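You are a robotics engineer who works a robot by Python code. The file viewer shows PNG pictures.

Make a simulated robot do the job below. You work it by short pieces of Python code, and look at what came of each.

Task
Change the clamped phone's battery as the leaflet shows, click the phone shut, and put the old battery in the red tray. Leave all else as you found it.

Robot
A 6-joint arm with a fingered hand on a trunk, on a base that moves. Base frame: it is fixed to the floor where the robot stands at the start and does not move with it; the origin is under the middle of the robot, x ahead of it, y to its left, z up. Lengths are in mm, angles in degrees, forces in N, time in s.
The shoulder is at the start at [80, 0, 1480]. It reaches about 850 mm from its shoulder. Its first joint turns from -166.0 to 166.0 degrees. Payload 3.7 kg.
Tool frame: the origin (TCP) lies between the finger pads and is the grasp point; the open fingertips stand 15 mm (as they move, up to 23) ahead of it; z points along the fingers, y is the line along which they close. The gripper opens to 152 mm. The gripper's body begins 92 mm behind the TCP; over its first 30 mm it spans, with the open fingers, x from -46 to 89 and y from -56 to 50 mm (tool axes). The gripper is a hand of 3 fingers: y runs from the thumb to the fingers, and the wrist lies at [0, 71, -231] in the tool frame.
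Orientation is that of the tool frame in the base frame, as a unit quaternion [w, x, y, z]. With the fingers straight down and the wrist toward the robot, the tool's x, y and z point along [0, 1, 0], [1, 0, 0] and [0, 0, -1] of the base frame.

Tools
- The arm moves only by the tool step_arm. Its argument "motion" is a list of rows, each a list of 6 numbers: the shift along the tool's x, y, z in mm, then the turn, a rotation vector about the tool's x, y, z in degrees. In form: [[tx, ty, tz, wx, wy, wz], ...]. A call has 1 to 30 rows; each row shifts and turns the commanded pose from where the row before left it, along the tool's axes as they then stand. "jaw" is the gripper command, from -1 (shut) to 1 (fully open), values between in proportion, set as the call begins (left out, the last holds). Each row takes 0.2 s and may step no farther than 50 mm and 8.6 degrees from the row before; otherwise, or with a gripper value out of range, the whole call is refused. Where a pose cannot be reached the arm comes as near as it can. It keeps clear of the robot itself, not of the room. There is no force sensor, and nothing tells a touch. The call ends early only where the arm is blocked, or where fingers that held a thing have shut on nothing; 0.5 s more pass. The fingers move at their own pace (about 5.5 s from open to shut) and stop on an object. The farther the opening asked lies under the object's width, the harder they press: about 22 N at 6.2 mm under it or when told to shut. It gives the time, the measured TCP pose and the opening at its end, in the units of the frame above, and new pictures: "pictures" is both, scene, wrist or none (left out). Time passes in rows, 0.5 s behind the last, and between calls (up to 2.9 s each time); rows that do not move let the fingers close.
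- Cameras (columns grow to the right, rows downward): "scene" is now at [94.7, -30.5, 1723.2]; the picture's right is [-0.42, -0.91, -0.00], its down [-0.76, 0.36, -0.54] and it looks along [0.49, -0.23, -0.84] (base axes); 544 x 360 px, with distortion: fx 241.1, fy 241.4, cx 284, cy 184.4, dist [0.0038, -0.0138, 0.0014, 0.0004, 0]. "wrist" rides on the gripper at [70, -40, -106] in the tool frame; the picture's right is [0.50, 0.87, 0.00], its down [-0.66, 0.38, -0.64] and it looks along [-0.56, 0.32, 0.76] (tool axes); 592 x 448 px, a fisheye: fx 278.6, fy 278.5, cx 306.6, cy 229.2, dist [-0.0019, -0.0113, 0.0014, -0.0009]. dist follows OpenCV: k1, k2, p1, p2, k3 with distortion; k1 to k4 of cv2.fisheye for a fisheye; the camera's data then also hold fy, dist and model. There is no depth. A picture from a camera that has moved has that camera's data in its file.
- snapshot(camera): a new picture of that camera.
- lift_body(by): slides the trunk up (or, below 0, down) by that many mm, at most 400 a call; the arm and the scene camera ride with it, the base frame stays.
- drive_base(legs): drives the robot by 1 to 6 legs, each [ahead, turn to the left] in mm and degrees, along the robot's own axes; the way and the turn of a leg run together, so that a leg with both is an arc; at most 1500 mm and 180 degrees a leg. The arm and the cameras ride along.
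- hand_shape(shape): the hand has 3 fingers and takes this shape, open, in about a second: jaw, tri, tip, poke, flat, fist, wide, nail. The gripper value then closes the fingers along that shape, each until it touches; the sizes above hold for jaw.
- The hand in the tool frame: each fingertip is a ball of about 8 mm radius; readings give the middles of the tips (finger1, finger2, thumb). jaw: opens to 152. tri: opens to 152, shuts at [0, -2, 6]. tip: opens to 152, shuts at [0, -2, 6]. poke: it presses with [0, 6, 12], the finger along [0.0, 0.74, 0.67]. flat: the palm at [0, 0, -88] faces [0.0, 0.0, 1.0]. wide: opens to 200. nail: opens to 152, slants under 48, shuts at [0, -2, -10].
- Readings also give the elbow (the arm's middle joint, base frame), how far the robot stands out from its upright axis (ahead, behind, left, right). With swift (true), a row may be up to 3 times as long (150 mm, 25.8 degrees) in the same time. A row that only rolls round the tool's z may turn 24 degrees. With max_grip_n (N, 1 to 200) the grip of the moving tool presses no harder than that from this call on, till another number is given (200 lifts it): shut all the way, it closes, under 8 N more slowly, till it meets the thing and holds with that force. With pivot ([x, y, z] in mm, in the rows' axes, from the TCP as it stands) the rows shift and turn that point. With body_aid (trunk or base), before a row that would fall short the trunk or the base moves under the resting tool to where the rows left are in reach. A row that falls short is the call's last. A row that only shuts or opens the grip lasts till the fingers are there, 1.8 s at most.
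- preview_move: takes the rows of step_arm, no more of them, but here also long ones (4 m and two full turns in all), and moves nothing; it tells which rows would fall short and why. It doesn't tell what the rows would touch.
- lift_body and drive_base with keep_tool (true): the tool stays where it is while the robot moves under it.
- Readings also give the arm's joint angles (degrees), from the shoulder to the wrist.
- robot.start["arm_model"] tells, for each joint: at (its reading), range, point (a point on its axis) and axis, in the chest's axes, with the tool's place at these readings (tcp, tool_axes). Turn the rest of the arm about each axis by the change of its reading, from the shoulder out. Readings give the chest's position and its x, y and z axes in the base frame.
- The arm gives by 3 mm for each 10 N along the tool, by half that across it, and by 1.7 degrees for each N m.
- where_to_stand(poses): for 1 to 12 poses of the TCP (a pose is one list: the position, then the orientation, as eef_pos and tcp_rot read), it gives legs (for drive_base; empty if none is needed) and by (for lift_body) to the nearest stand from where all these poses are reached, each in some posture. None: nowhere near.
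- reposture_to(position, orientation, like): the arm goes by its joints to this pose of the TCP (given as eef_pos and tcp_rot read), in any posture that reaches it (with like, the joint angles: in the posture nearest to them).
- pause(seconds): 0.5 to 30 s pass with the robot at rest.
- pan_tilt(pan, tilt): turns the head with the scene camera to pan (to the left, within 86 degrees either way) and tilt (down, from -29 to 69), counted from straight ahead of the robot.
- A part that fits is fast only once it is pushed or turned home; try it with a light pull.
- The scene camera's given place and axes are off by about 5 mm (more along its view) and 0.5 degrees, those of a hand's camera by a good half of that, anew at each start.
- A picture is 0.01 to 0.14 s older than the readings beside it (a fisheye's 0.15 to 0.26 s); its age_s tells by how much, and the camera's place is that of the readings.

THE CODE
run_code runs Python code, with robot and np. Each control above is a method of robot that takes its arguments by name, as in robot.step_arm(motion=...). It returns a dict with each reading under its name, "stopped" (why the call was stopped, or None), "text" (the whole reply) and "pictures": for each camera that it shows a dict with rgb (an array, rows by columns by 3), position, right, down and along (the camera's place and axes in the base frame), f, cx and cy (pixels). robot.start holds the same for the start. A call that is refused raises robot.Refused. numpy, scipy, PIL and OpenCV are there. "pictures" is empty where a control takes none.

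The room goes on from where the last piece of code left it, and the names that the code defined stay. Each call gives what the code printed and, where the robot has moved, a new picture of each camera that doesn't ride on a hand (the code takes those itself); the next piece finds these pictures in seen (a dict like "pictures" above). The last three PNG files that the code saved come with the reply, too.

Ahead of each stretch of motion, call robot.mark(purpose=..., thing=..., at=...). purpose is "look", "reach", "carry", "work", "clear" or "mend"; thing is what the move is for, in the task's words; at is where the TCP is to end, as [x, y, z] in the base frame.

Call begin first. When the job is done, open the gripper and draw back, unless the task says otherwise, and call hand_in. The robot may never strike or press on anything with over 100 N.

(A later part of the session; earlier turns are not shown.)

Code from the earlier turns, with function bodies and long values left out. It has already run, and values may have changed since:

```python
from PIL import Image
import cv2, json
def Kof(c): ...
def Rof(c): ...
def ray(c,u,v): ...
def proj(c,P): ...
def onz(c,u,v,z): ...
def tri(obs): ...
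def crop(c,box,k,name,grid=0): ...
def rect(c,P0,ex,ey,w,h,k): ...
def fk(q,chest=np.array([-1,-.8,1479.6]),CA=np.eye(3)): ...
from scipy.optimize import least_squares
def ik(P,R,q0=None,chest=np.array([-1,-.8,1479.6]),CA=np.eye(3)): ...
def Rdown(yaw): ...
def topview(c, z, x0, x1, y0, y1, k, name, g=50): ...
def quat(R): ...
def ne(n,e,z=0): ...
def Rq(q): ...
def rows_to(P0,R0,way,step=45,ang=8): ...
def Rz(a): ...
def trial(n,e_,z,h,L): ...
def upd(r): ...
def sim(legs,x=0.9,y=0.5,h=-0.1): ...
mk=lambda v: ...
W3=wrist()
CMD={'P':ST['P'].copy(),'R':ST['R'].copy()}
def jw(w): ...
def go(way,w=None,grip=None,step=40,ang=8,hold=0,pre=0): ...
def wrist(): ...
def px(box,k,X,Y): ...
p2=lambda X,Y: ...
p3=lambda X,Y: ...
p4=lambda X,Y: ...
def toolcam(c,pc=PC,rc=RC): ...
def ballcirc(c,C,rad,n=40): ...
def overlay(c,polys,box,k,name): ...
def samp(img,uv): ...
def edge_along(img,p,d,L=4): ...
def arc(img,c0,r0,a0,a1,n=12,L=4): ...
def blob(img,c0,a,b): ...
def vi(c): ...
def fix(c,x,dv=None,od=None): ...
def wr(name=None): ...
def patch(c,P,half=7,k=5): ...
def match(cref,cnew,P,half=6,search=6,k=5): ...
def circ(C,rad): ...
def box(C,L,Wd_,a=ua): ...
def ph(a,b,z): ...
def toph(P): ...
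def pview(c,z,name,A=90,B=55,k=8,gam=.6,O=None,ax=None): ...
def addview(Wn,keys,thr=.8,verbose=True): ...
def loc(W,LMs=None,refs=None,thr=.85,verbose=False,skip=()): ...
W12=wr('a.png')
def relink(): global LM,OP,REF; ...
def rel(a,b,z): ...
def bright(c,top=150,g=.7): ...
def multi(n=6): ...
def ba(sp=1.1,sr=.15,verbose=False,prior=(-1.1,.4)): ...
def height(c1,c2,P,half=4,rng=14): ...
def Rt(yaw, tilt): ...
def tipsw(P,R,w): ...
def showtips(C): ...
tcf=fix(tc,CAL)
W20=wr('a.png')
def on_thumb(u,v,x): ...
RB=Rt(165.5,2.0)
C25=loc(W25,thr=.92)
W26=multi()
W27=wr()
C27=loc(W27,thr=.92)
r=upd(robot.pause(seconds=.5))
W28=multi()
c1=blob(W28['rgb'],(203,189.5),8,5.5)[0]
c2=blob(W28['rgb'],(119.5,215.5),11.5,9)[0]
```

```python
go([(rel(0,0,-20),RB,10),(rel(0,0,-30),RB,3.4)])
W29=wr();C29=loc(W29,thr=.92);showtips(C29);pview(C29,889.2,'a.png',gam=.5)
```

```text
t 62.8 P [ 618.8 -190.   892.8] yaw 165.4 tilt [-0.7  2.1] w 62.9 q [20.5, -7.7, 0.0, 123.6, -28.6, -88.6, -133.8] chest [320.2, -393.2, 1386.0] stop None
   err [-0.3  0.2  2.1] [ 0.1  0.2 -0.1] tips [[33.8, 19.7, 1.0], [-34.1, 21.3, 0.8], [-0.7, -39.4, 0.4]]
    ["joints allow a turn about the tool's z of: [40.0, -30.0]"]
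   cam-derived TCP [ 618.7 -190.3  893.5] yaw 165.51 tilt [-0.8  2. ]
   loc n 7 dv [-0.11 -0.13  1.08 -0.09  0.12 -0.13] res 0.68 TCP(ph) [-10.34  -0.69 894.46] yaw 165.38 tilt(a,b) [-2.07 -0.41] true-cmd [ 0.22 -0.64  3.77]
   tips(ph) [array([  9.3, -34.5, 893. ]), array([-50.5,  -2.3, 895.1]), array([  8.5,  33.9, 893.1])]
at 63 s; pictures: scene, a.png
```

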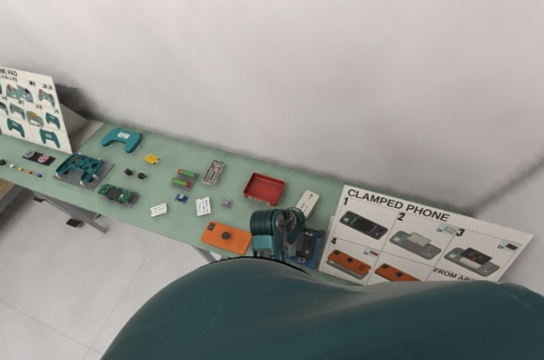

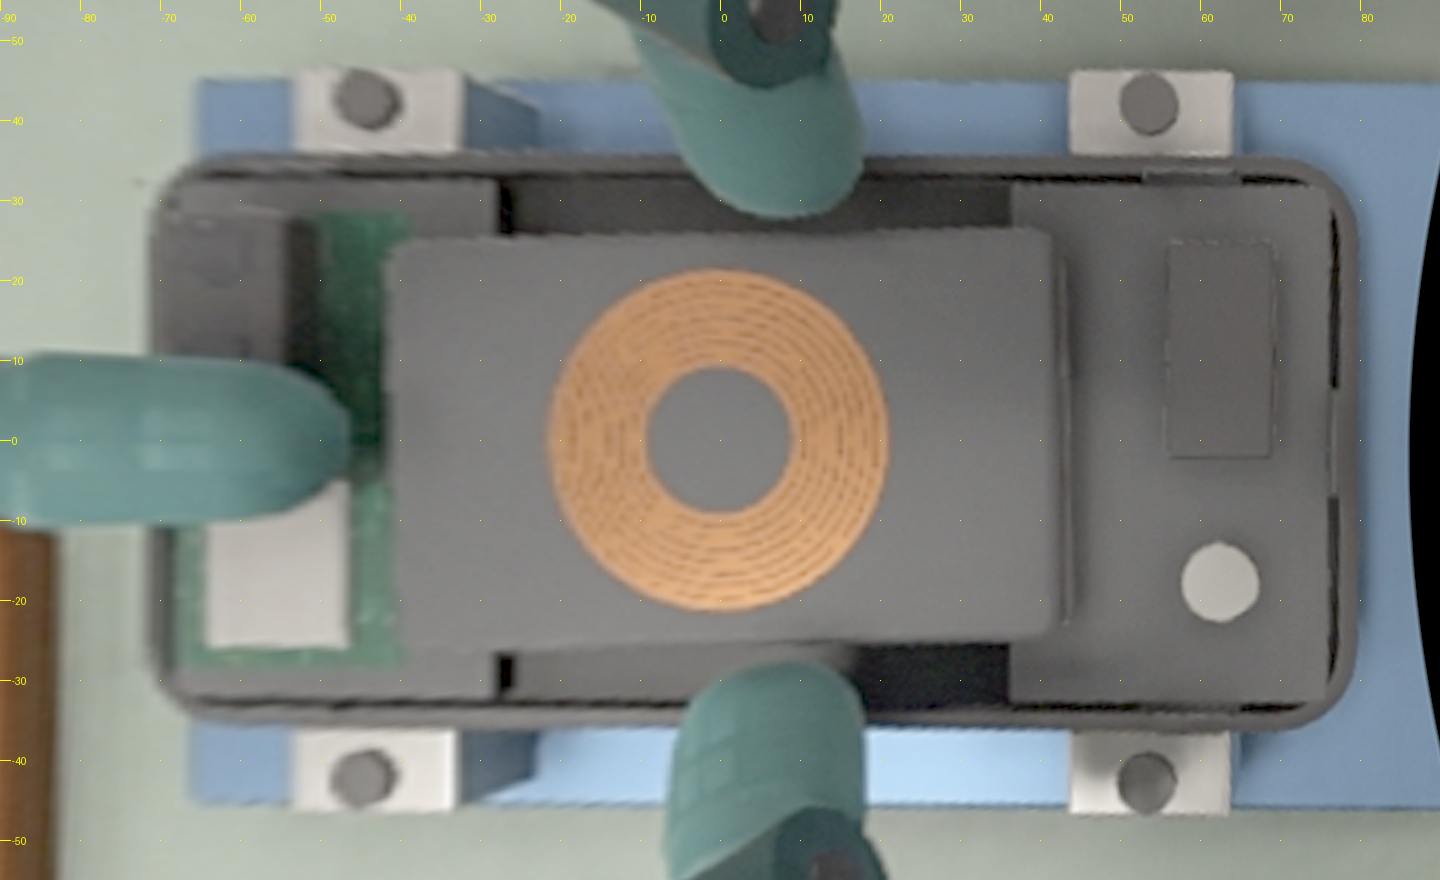

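```python
W30=wr();C30=loc(W30,thr=.92);showtips(C30)
def fdiff(A,B,name='b.png'):
    d=np.abs(A['rgb'].astype(int)-B['rgb']).sum(2);Image.fromarray(np.clip(d*4,0,255).astype(np.uint8)).resize((1184,896)).save(name)
fdiff(W30,W28)
def fshift(A,B,pts=((186,185),(415,172),(298,300),(108,216),(478,215),(298,345))):
    out=[]
    for u,v in pts:
        a=cv2.resize(cv2.cvtColor(A['rgb'],cv2.COLOR_RGB2GRAY)[v-9:v+9,u-11:u+11],None,fx=8,fy=8,interpolation=cv2.INTER_CUBIC)
        b=cv2.resize(cv2.cvtColor(B['rgb'],cv2.COLOR_RGB2GRAY)[v-13:v+13,u-15:u+15],None,fx=8,fy=8,interpolation=cv2.INTER_CUBIC)
        _,s,_,(i,j)=cv2.minMaxLoc(cv2.matchTemplate(b,a,cv2.TM_CCOEFF_NORMED));out.append((i/8-4,j/8-4,round(s,2)))
    print(out)
fshift(W28,W30)
```

```text
cam-derived TCP [ 618.7 -190.3  893.5] yaw 165.51 tilt [-0.8  2. ]
   loc n 7 dv [-0.11 -0.13  1.08 -0.09  0.12 -0.13] res 0.68 TCP(ph) [-10.34  -0.69 894.46] yaw 165.38 tilt(a,b) [-2.07 -0.41] true-cmd [ 0.22 -0.64  3.77]
   tips(ph) [array([  9.3, -34.5, 893. ]), array([-50.5,  -2.3, 895.1]), array([  8.5,  33.9, 893.1])]
[(-2.125, 2.875, 0.14), (0.0, 0.0, 0.99), (-0.125, 0.0, 0.99), (0.0, 0.0, 0.96), (0.125, 0.0, 0.93), (-0.5, 0.0, 0.94)]
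at 63 s; pictures: b.png
```

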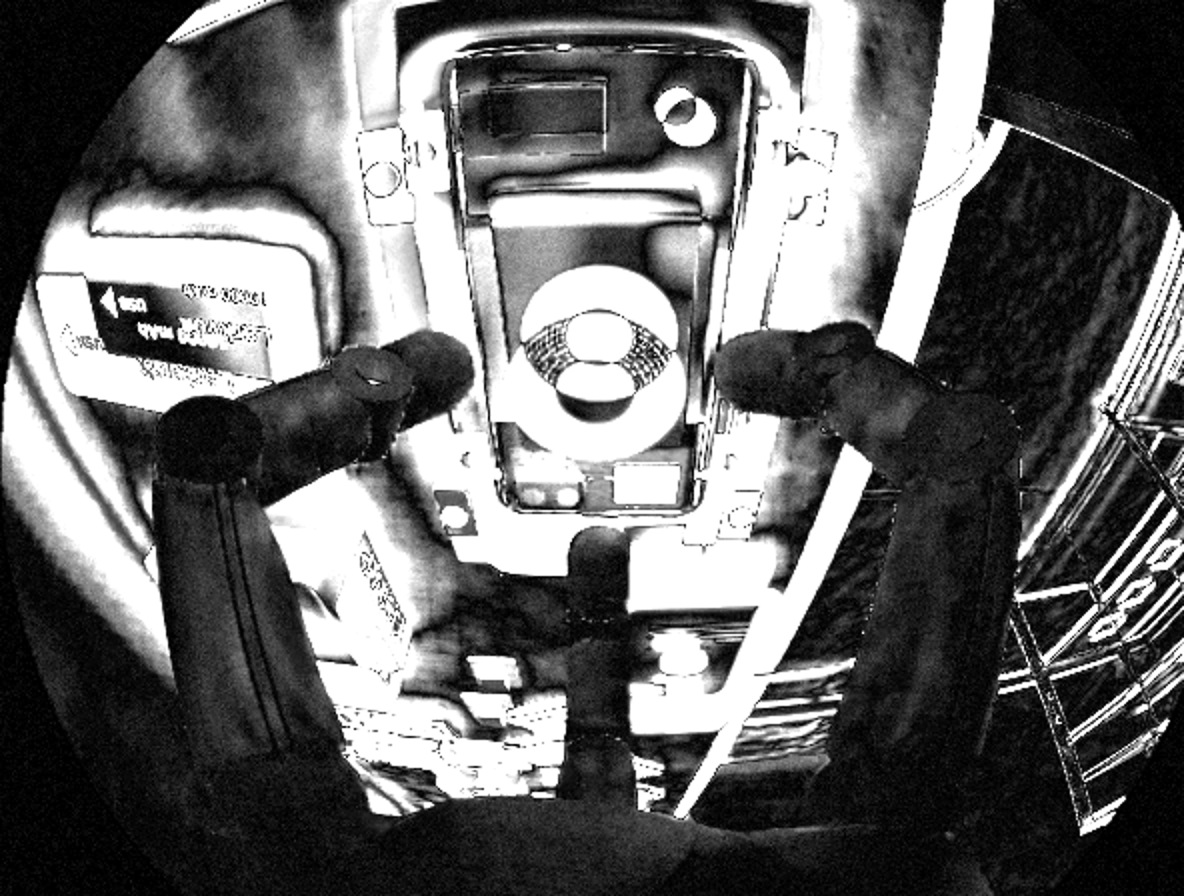

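```python
go([(rel(0,0,-1.5),RB,3.4)],hold=2)
W30=wr();C30=loc(W30,thr=.92);showtips(C30);fshift(W29,W30);pview(C30,889.2,'a.png',gam=.5)
```

```text
t 63.5 P [ 618.9 -190.2  892.9] yaw 165.3 tilt [-0.5  1.8] w 62.6 q [20.1, -7.8, 0.0, 123.4, -29.1, -88.3, -133.4] chest [320.1, -393.7, 1385.2] stop None
   err [-0.2 -0.   3.7] [-0.1 -0.  -0.2] tips [[33.8, 19.7, 1.0], [-34.1, 21.3, 0.8], [0.3, -40.3, -0.4]]
    ["joints allow a turn about the tool's z of: [40.0, -30.0]"]
   cam-derived TCP [ 618.9 -189.5  892.8] yaw 165.36 tilt [-0.5  1.8]
   loc n 7 dv [ 0.47 -0.82 -0.59 -0.15  0.06 -0.04] res 0.55 TCP(ph) [-10.17   0.03 892.02] yaw 165.32 tilt(a,b) [-1.75 -0.1 ] true-cmd [0.4  0.08 2.82]
   tips(ph) [array([  9.4, -33.8, 890.5]), array([-50.3,  -1.6, 892.4]), array([ 10.1,  34.9, 891.7])]
[(-2.375, 2.625, 0.22), (0.0, 0.0, 0.99), (0.0, 0.0, 0.99), (-0.75, 0.0, 0.93), (0.0, 0.0, 0.91), (0.0, 0.0, 0.96)]
at 64 s; pictures: scene, a.png
```

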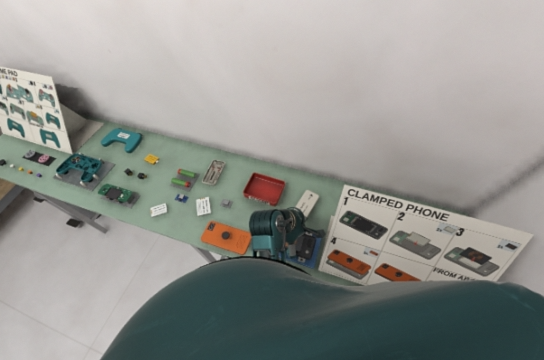

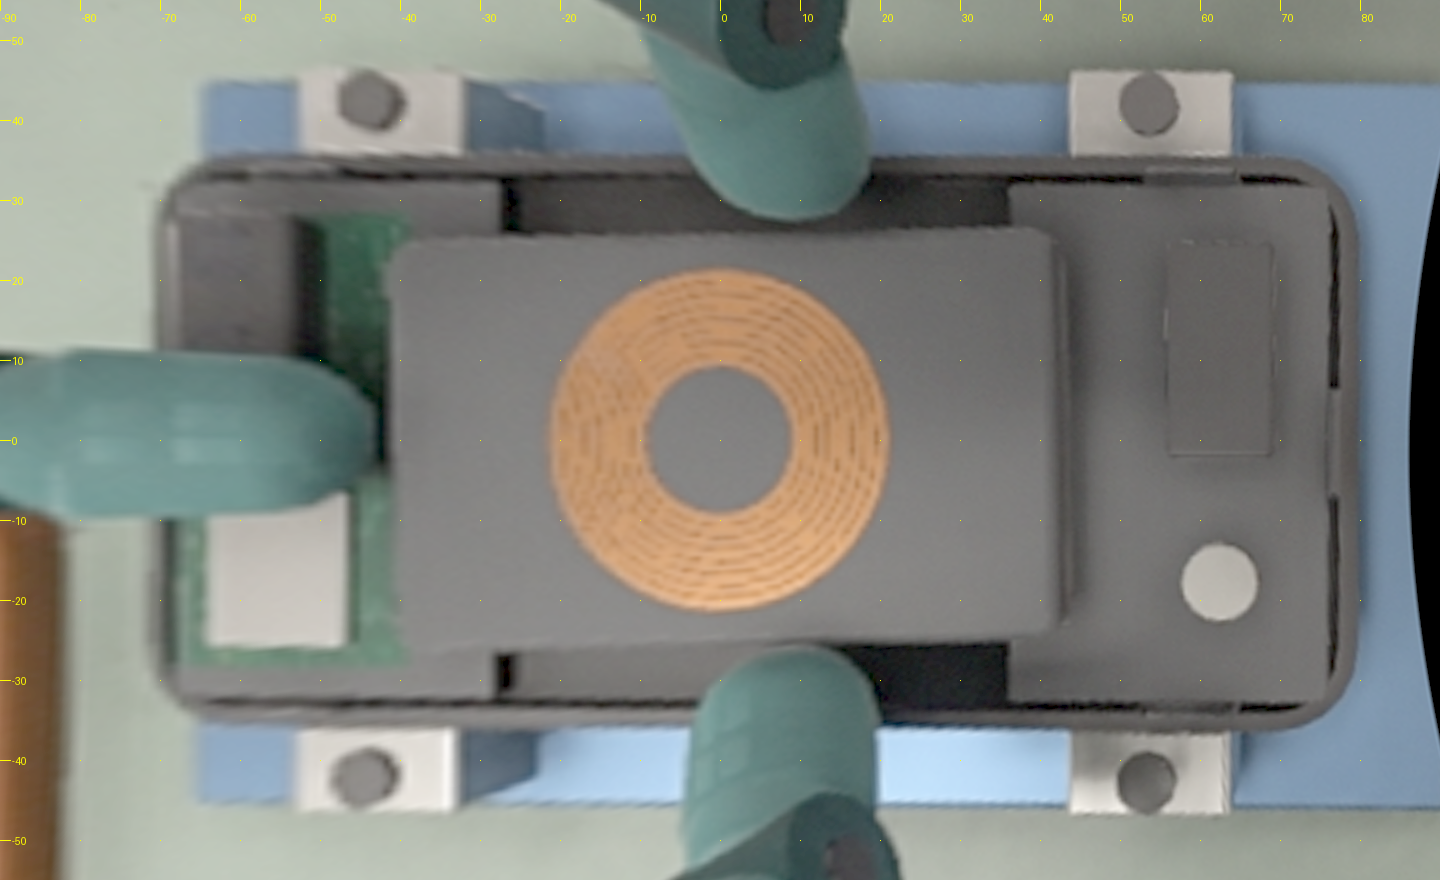

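```python
go([],w=0,grip=15,hold=2)
W31=wr();C31=loc(W31,thr=.92);showtips(C31);pview(C31,889.2,'a.png',gam=.5)
r=go([(rel(0,0,4),RB,2)],hold=1)
W32=wr();C32=loc(W32,thr=.92);showtips(C32);pview(C32,889.2,'b.png',gam=.5)
```

```text
t 66.9 P [ 618.  -188.1  891.3] yaw 165.4 tilt [-1.  2.] w 15.4 q [20.3, -7.6, 0.0, 122.9, -28.6, -88.3, -133.5] chest [318.8, -392.7, 1385.8] stop stopped in row 2: the held thing left the tool; the commanded pose is now the measured one
   err [-1.1  2.1  2.1] [ 0.1  0.4 -0.1] tips [[14.3, 8.0, -15.0], [5.8, -2.6, -17.5], [0.3, -17.2, -13.9]]
    ["joints allow a turn about the tool's z of: [40.0, -30.0]", 'stopped in row 2: the held thing left the tool; the commanded pose is now the measured one']
   cam-derived TCP [ 619.7 -189.2  890.9] yaw 165.45 tilt [-0.9  2. ]
   loc n 8 dv [-0.41  0.08 -1.1  -0.14  0.12 -0.05] res 0.74 TCP(ph) [-11.34   0.18 889.64] yaw 165.40 tilt(a,b) [-2.04 -0.53] true-cmd [-0.78  0.23  0.45]
   tips(ph) [array([ -2.3, -13.7, 904.5]), array([ -4.4,  -0.3, 906.9]), array([ -2.1,  15.1, 903.1])]
t 68.5 P [ 618.6 -188.5  894.8] yaw 165.4 tilt [-1.  2.] w 0.0 q [20.3, -7.5, 0.0, 123.7, -28.6, -89.0, -133.9] chest [318.9, -392.8, 1385.8] stop None
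   err [-0.5  1.7  1.6] [ 0.1  0.4 -0.1] tips [[7.5, 4.8, -10.5], [-4.4, 3.2, -8.4], [0.0, -8.2, -8.7]]
    ["joints allow a turn about the tool's z of: [40.0, -30.0]"]
   cam-derived TCP [ 619.2 -189.5  894.5] yaw 165.49 tilt [-1.   1.9]
   loc n 8 dv [ 0.07  0.29 -0.76 -0.1   0.08 -0.06] res 0.64 TCP(ph) [-11.25   0.24 893.61] yaw 165.43 tilt(a,b) [-2.06 -0.56] true-cmd [-0.69  0.29  0.42]
   tips(ph) [array([ -6.7,  -7.5, 904. ]), array([-16.4,  -0.3, 902.2]), array([ -6.9,   7.5, 902.1])]
at 68 s; pictures: scene, a.png, b.png
```

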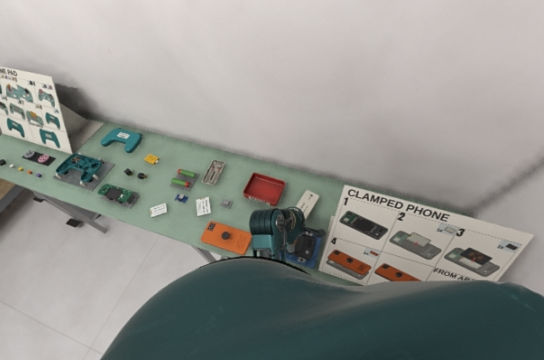

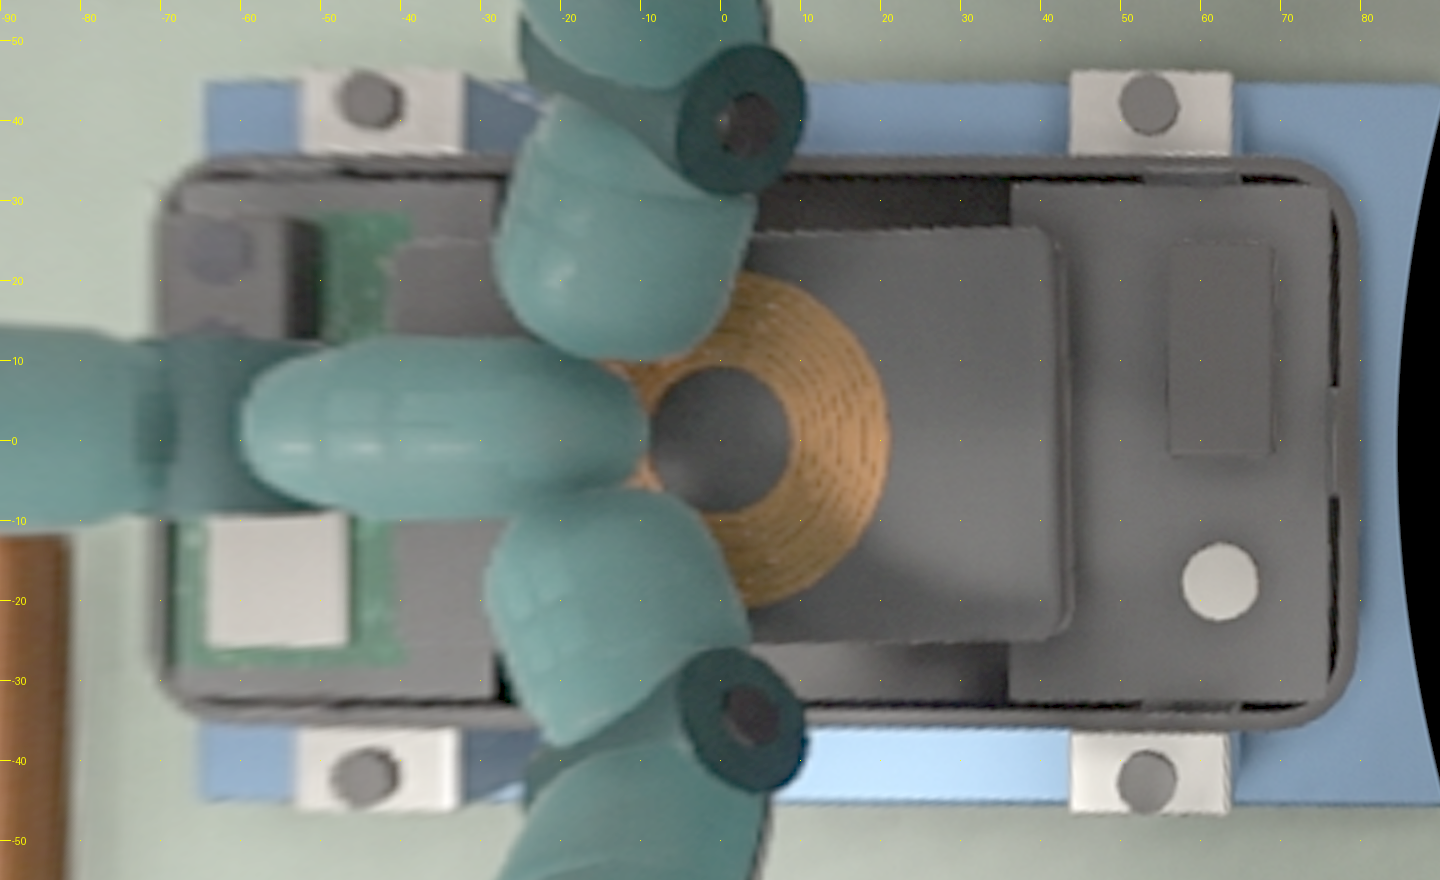

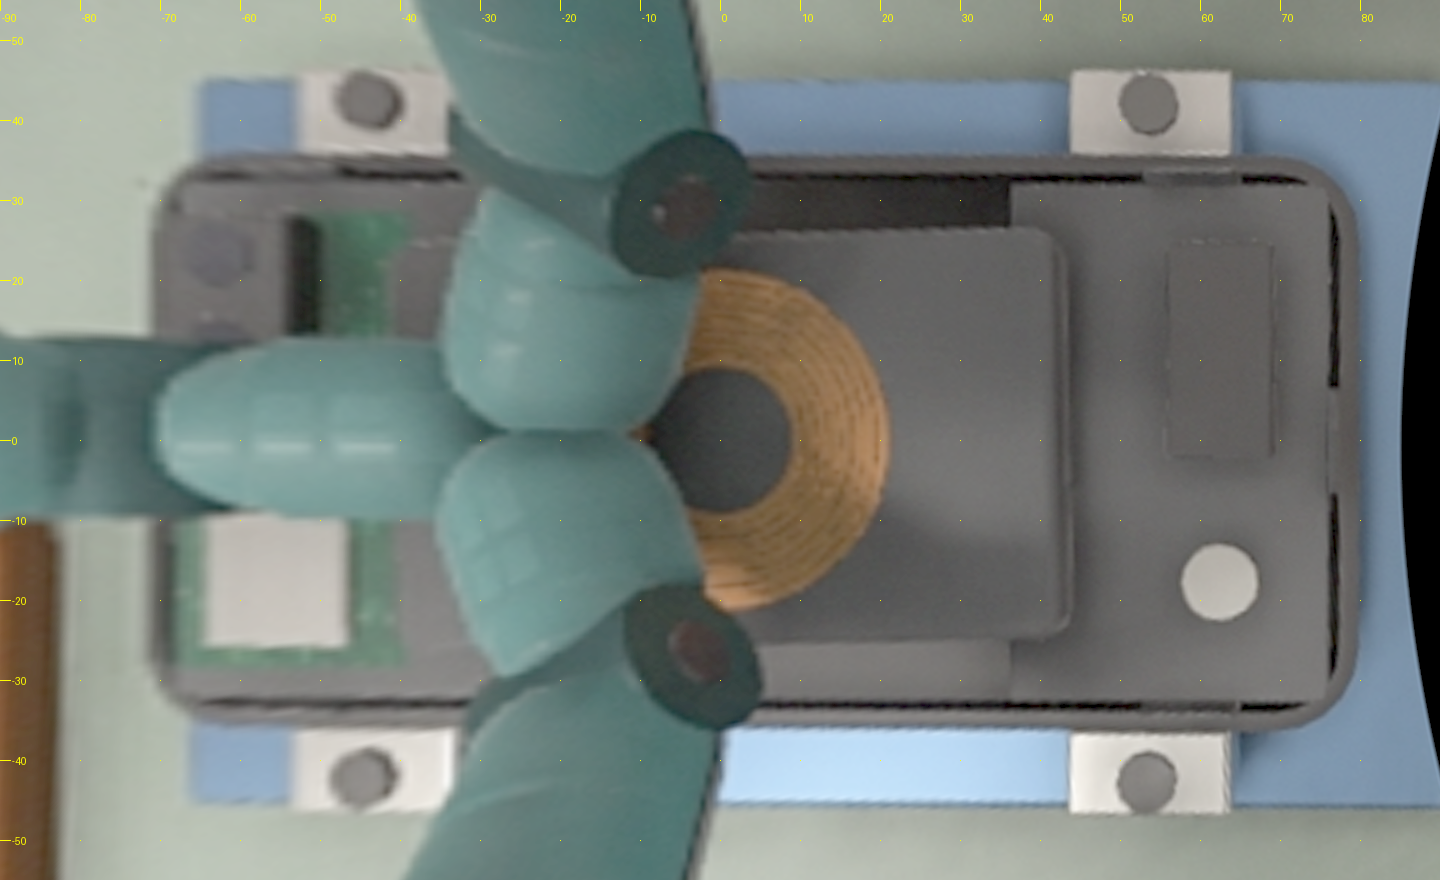

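```python
RB=Rt(166.2,0.3)
robot.mark(purpose='mend',thing="firm three-finger grip on the coil plate",at=list(map(float,ph(-9.5,0,896.5))))
go([(rel(1.5,0,21),RB,11)],w=30)
r=upd(robot.hand_shape(shape='jaw'))
go([],w=63,grip=200,hold=2)
go([(rel(0,0,-12),RB,6),(rel(0,0,-19),RB,2.4)],hold=2,pre=1)
W33=wr();C33=loc(W33,thr=.92);showtips(C33);pview(C33,889.2,'a.png',gam=.5)
```

```text
t 69.3 P [ 617.7 -189.9  916.3] yaw 165.9 tilt [-0.3  0.6] w 29.0 q [19.3, -6.1, 0.0, 127.0, -30.2, -93.5, -136.7] chest [318.9, -392.8, 1385.8] stop None
   err [-1.8  1.7  2.1] [ 0.3  0.3 -0.3] tips [[19.8, 10.9, -10.3], [-20.9, 12.1, -9.9], [-0.8, -24.7, -10.1]]
    ["joints allow a turn about the tool's z of: [30.0, -30.0]"]
t 70.2 P [ 617.7 -189.8  916.5] yaw 165.9 tilt [-0.4  0.5] w 144.3 q [19.3, -6.0, 0.0, 127.0, -30.1, -93.6, -136.8] chest [318.9, -392.7, 1385.8] stop None
t 72.5 P [ 617.7 -189.9  916.5] yaw 165.9 tilt [-0.4  0.5] w 63.4 q [19.3, -6.0, 0.0, 127.0, -30.1, -93.6, -136.8] chest [318.9, -392.8, 1385.8] stop None
   err [-1.8  1.7  2.3] [ 0.3  0.3 -0.3] tips [[34.7, 19.8, 6.1], [-33.5, 20.8, 6.2], [0.4, -39.6, 6.2]]
    ["joints allow a turn about the tool's z of: [30.0, -30.0]"]
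t 74.2 P [ 618.6 -190.2  898.4] yaw 165.9 tilt [-0.4  0.5] w 63.7 q [19.3, -7.0, 0.0, 123.7, -30.1, -90.0, -134.7] chest [318.8, -393.4, 1386.0] stop None
   err [-0.9  1.4  3.2] [ 0.2  0.3 -0.3] tips [[34.7, 19.8, 6.1], [-33.5, 20.8, 6.2], [0.4, -39.6, 6.2]]
    ["joints allow a turn about the tool's z of: [40.0, -30.0]"]
   cam-derived TCP [ 618.9 -190.2  897.8] yaw 166.01 tilt [-0.6  0.4]
   loc n 8 dv [ 0.65 -0.19 -0.39 -0.19  0.02 -0.11] res 0.62 TCP(ph) [ -9.91   0.32 897.17] yaw 165.90 tilt(a,b) [-0.39 -0.49] true-cmd [-0.85  0.37  1.98]
   tips(ph) [array([ 10.7, -33.9, 891.2]), array([-49.3,  -1.6, 891.3]), array([  9.7,  34.7, 890.5])]
at 74 s; pictures: scene, a.png
```

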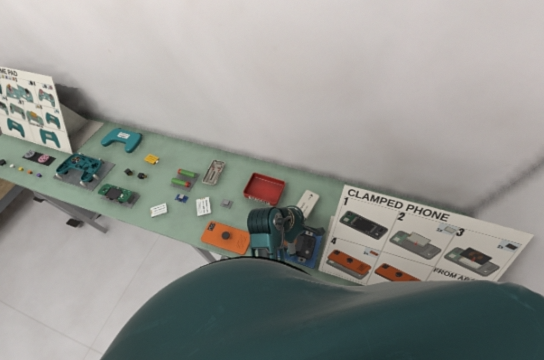

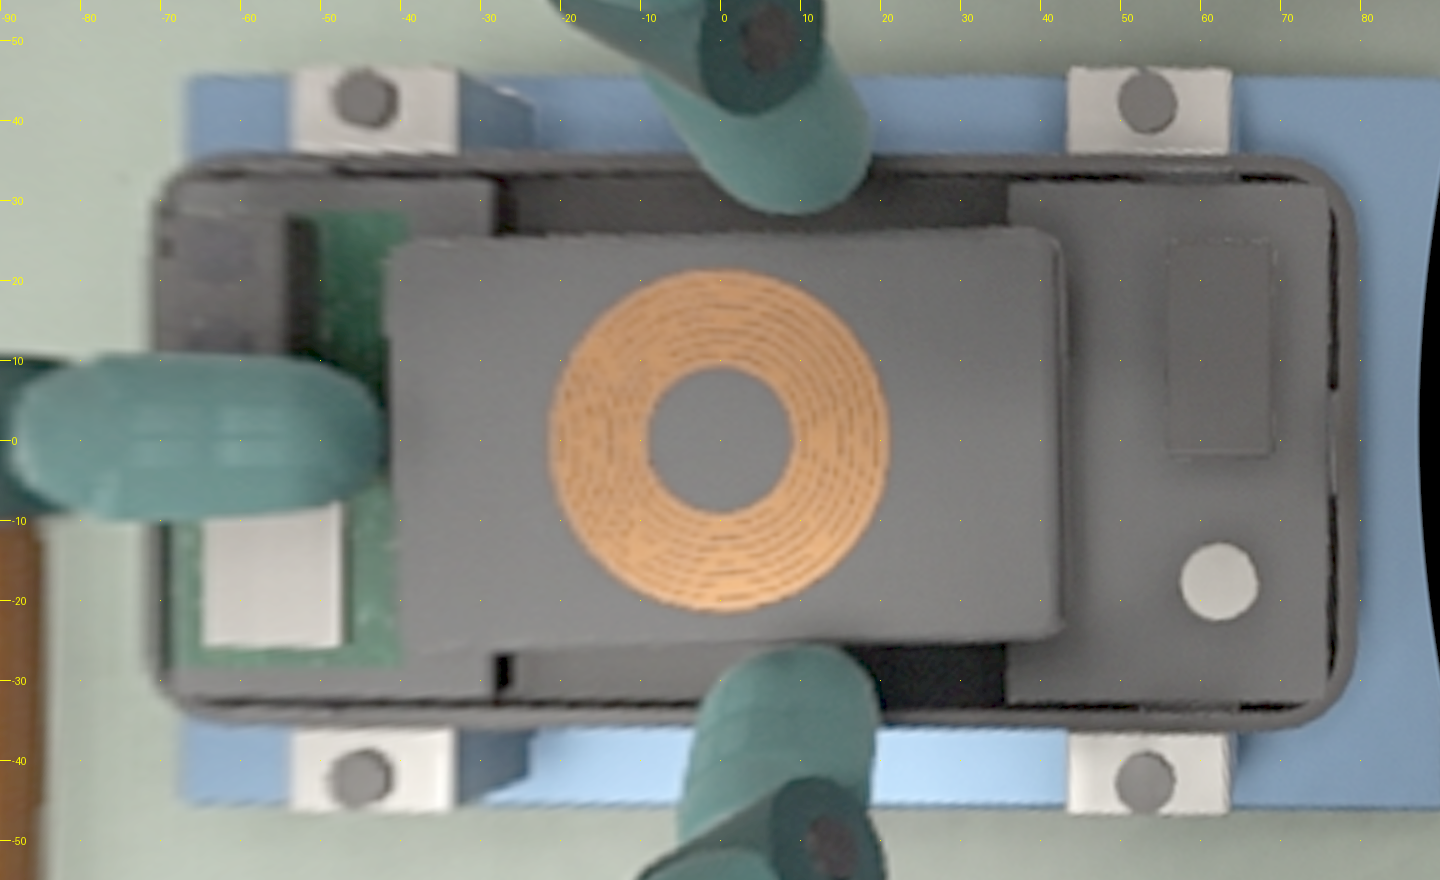

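```python
go([(rel(.8,-.5,-1.5),RB,2.4)],hold=2)
W34=wr();C34=loc(W34,thr=.92);showtips(C34);pview(C34,889.2,'a.png',gam=.5)
go([],w=0,hold=3)
W35=wr();C35=loc(W35,thr=.92);showtips(C35);pview(C35,889.2,'b.png',gam=.5)
```

```text
t 75.3 P [ 619.3 -190.7  898.4] yaw 166.0 tilt [-0.   0.6] w 61.8 q [19.3, -7.4, 0.0, 124.0, -30.3, -89.3, -134.6] chest [318.6, -393.1, 1385.9] stop None
   err [0.1 1.8 4.7] [ 0.3 -0.1 -0.2] tips [[34.7, 19.8, 6.1], [-34.2, 20.2, 5.6], [0.3, -38.7, 6.2]]
    ["joints allow a turn about the tool's z of: [40.0, -30.0]"]
   cam-derived TCP [ 619.8 -190.3  897.6] yaw 166.07 tilt [0.1 0.4]
   loc n 8 dv [ 0.32 -0.89 -0.46 -0.01  0.14 -0.09] res 0.75 TCP(ph) [ -9.34   0.49 897.14] yaw 165.98 tilt(a,b) [-0.42  0.06] true-cmd [-1.07  1.05  3.45]
   tips(ph) [array([ 11.4, -33.6, 890.8]), array([-49.1,  -0.6, 891.8]), array([  9.7,  34.2, 890.8])]
t 76.4 P [ 619.1 -190.3  898.3] yaw 166.0 tilt [-0.   0.6] w 54.5 q [19.3, -7.3, 0.0, 123.9, -30.2, -89.5, -134.6] chest [318.9, -393.1, 1385.9] stop None
   err [-0.1  2.2  4.6] [ 0.3 -0.1 -0.2] tips [[31.5, 17.6, 5.7], [-30.5, 17.8, 6.4], [-0.2, -34.6, 5.9]]
    ["joints allow a turn about the tool's z of: [40.0, -30.0]"]
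   cam-derived TCP [ 619.7 -190.2  897.5] yaw 166.16 tilt [-0.2  0.5]
   loc n 8 dv [ 0.12 -0.37 -0.11 -0.18  0.04 -0.08] res 0.59 TCP(ph) [ -9.69   0.44 897.13] yaw 166.08 tilt(a,b) [-0.39 -0.12] true-cmd [-1.43  0.99  3.44]
   tips(ph) [array([  9.3, -30.2, 891.4]), array([-45. ,  -0.4, 891. ]), array([  6.8,  30.8, 891.1])]
at 76 s; pictures: scene, a.png, b.png
```

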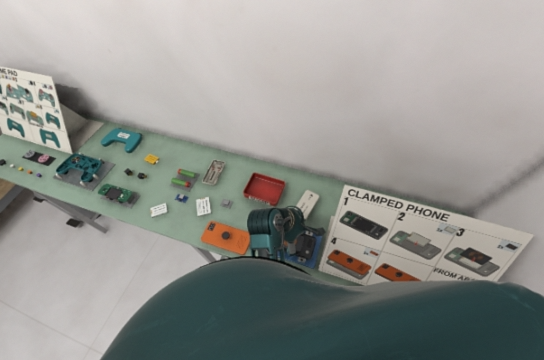

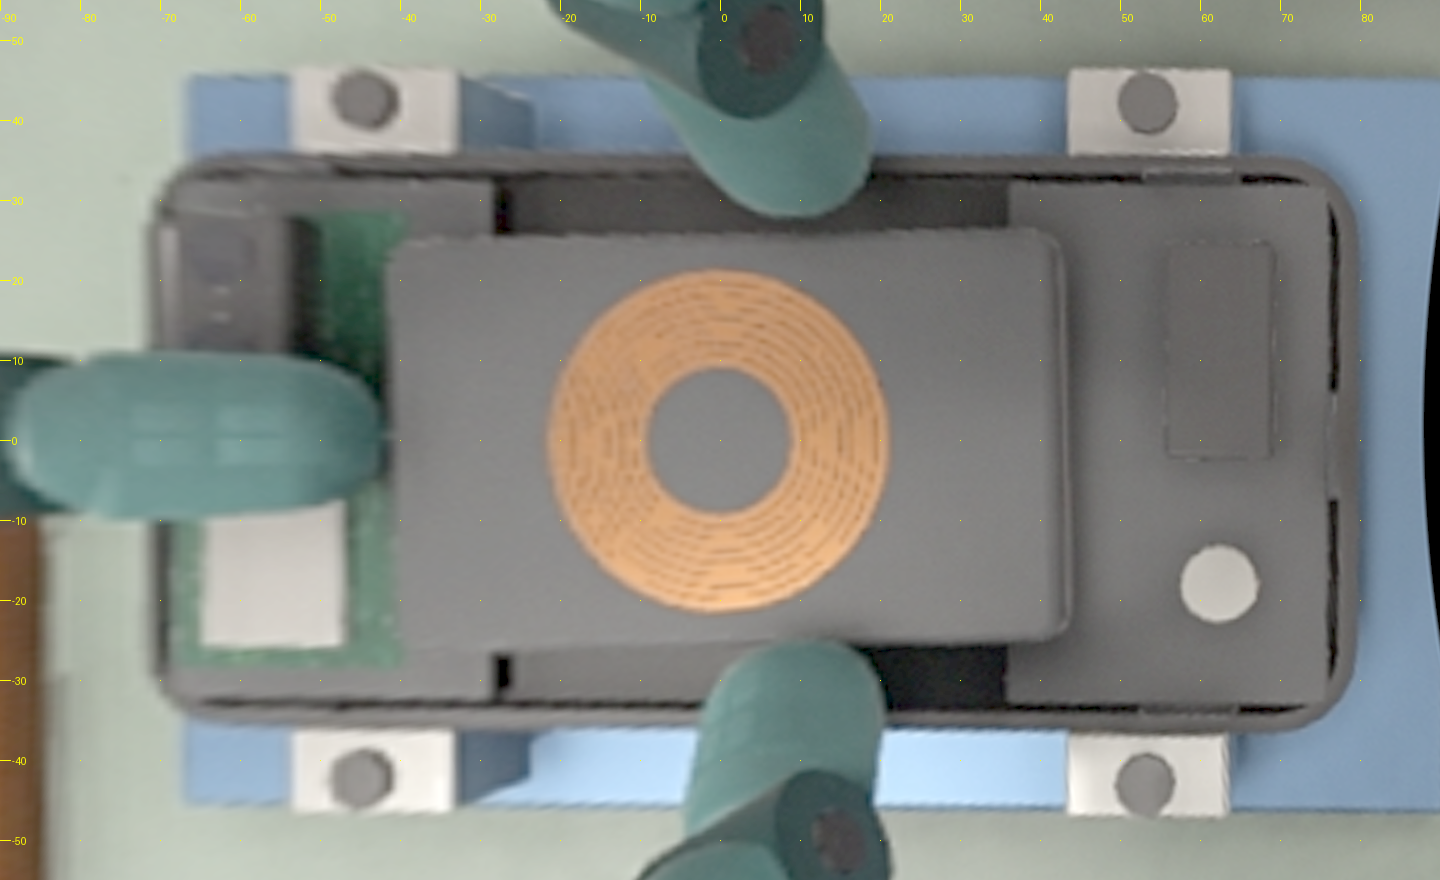

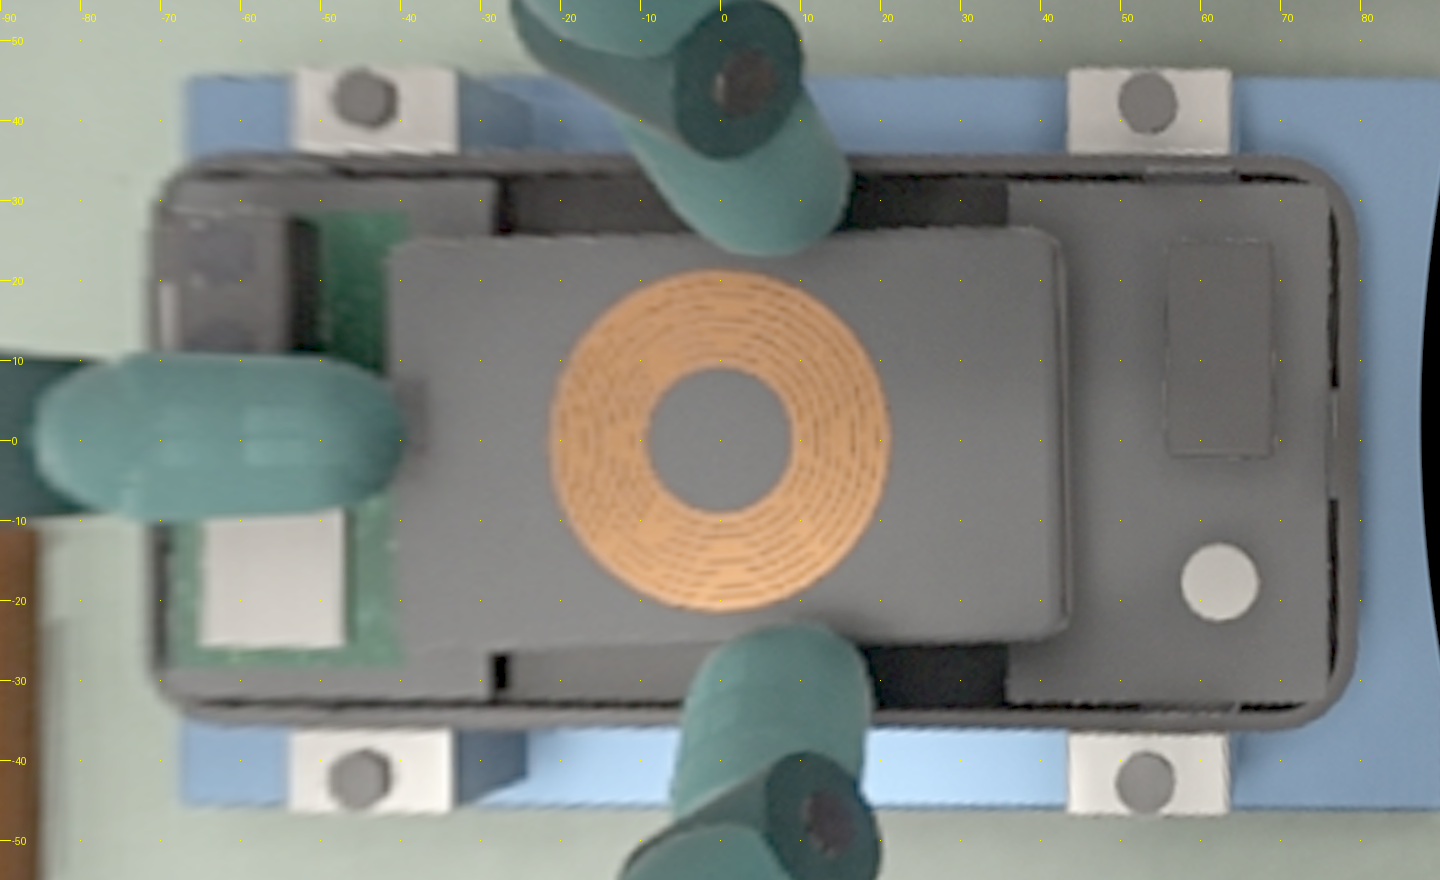

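```python
robot.mark(purpose='work',thing="pull the coil plate off its seat",at=list(map(float,rel(0,0,20))))
r=go([(rel(-.8,.5,4.5),RB,1.5)],hold=1)
W36=wr();C36=loc(W36,thr=.92);showtips(C36);pview(C36,889.2,'a.png',gam=.5)
```

```text
t 77.9 P [ 619.3 -189.4  901. ] yaw 166.0 tilt [-0.3  0.5] w 50.5 q [19.3, -7.0, 0.0, 124.4, -30.0, -90.4, -135.0] chest [319.7, -392.7, 1387.1] stop None
   err [-0.2  2.2  2.8] [ 0.2  0.2 -0.2] tips [[30.3, 17.1, 6.6], [-28.7, 15.7, 4.9], [-0.4, -30.1, 5.1]]
    ["joints allow a turn about the tool's z of: [40.0, -30.0]"]
   cam-derived TCP [ 618.1 -189.9  900.9] yaw 166.11 tilt [-0.5  0.5]
   loc n 8 dv [ 1.16 -0.38 -0.91 -0.16  0.03 -0.07] res 0.68 TCP(ph) [-10.19  -0.01 899.8 ] yaw 166.04 tilt(a,b) [-0.5  -0.41] true-cmd [-1.13  0.04  1.61]
   tips(ph) [array([  8. , -29.7, 893.3]), array([-42.9,   0.1, 895.2]), array([  4. ,  26.5, 894.4])]
at 78 s; pictures: scene, a.png
```

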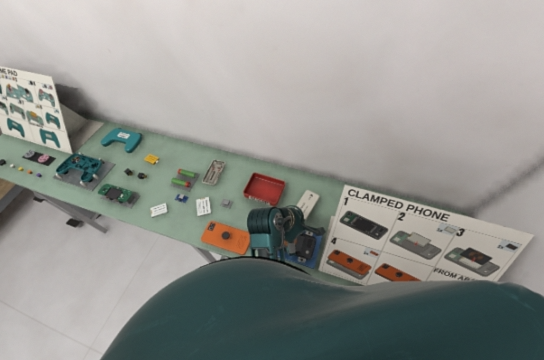

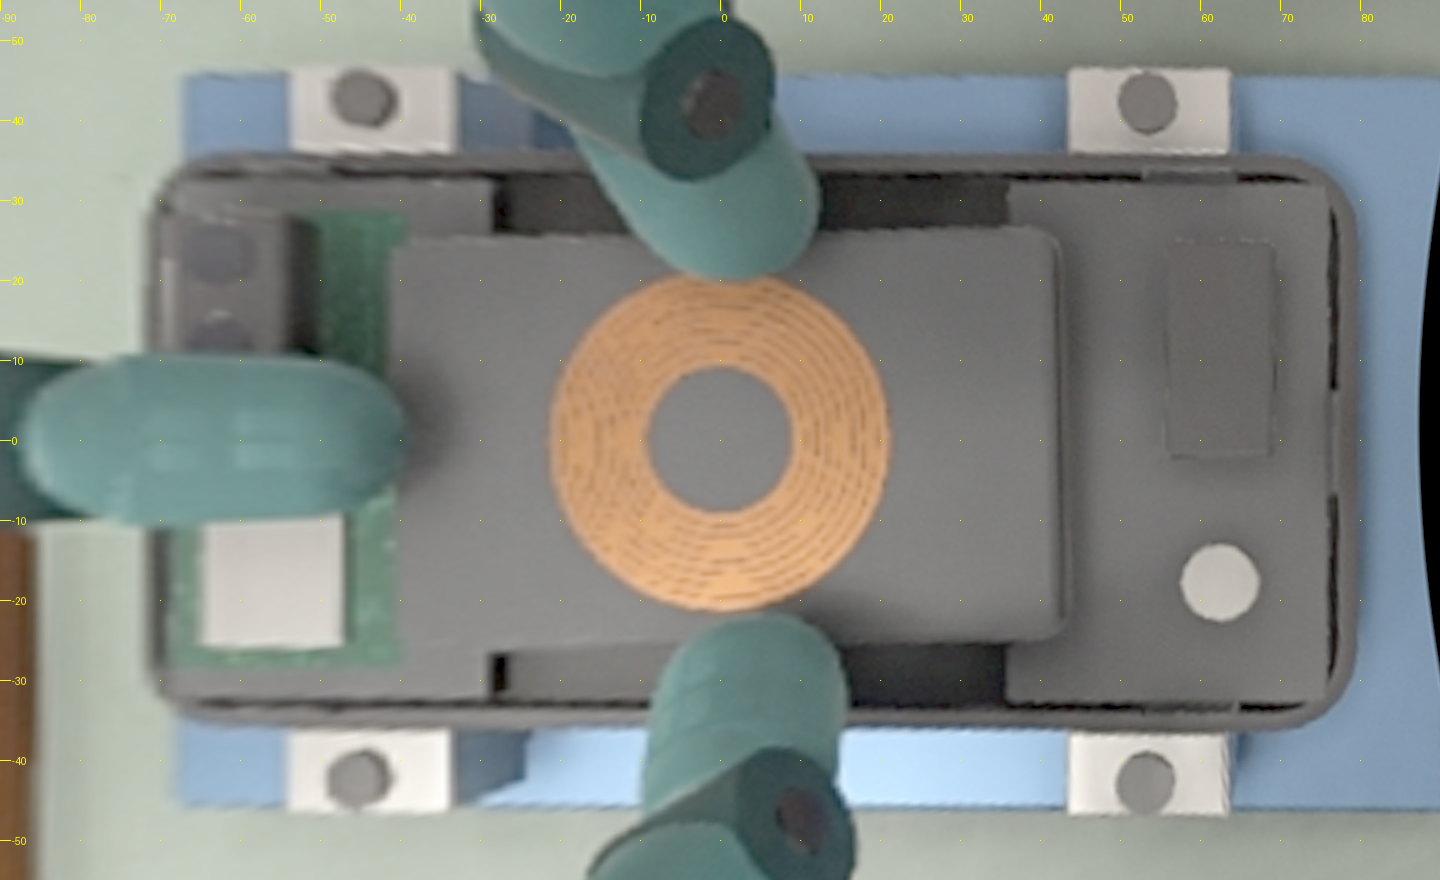

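```python
crop(bright(W31,170),(180,160,420,290),7,'a.png',10)
crop(bright(W32,170),(180,160,420,290),7,'b.png',10)
# side view of thumb: rectify on its own plane
ims=[]
for Wn in (W3,W34,W28,W26,W32,W31):
    c=dict(tcf);c['rgb']=bright(Wn,170)['rgb']
    y0=-100 if Wn is W3 else -62
    a=rect(c,[0,y0,-35],np.array([0,1.,0]),np.array([0,0,1.]),70,65,8);ims.append(a)
Image.fromarray(np.vstack([np.hstack(ims[:3]),np.hstack(ims[3:])])).save('c.png')
```

```text
at 78 s; pictures: a.png, b.png, c.png
```

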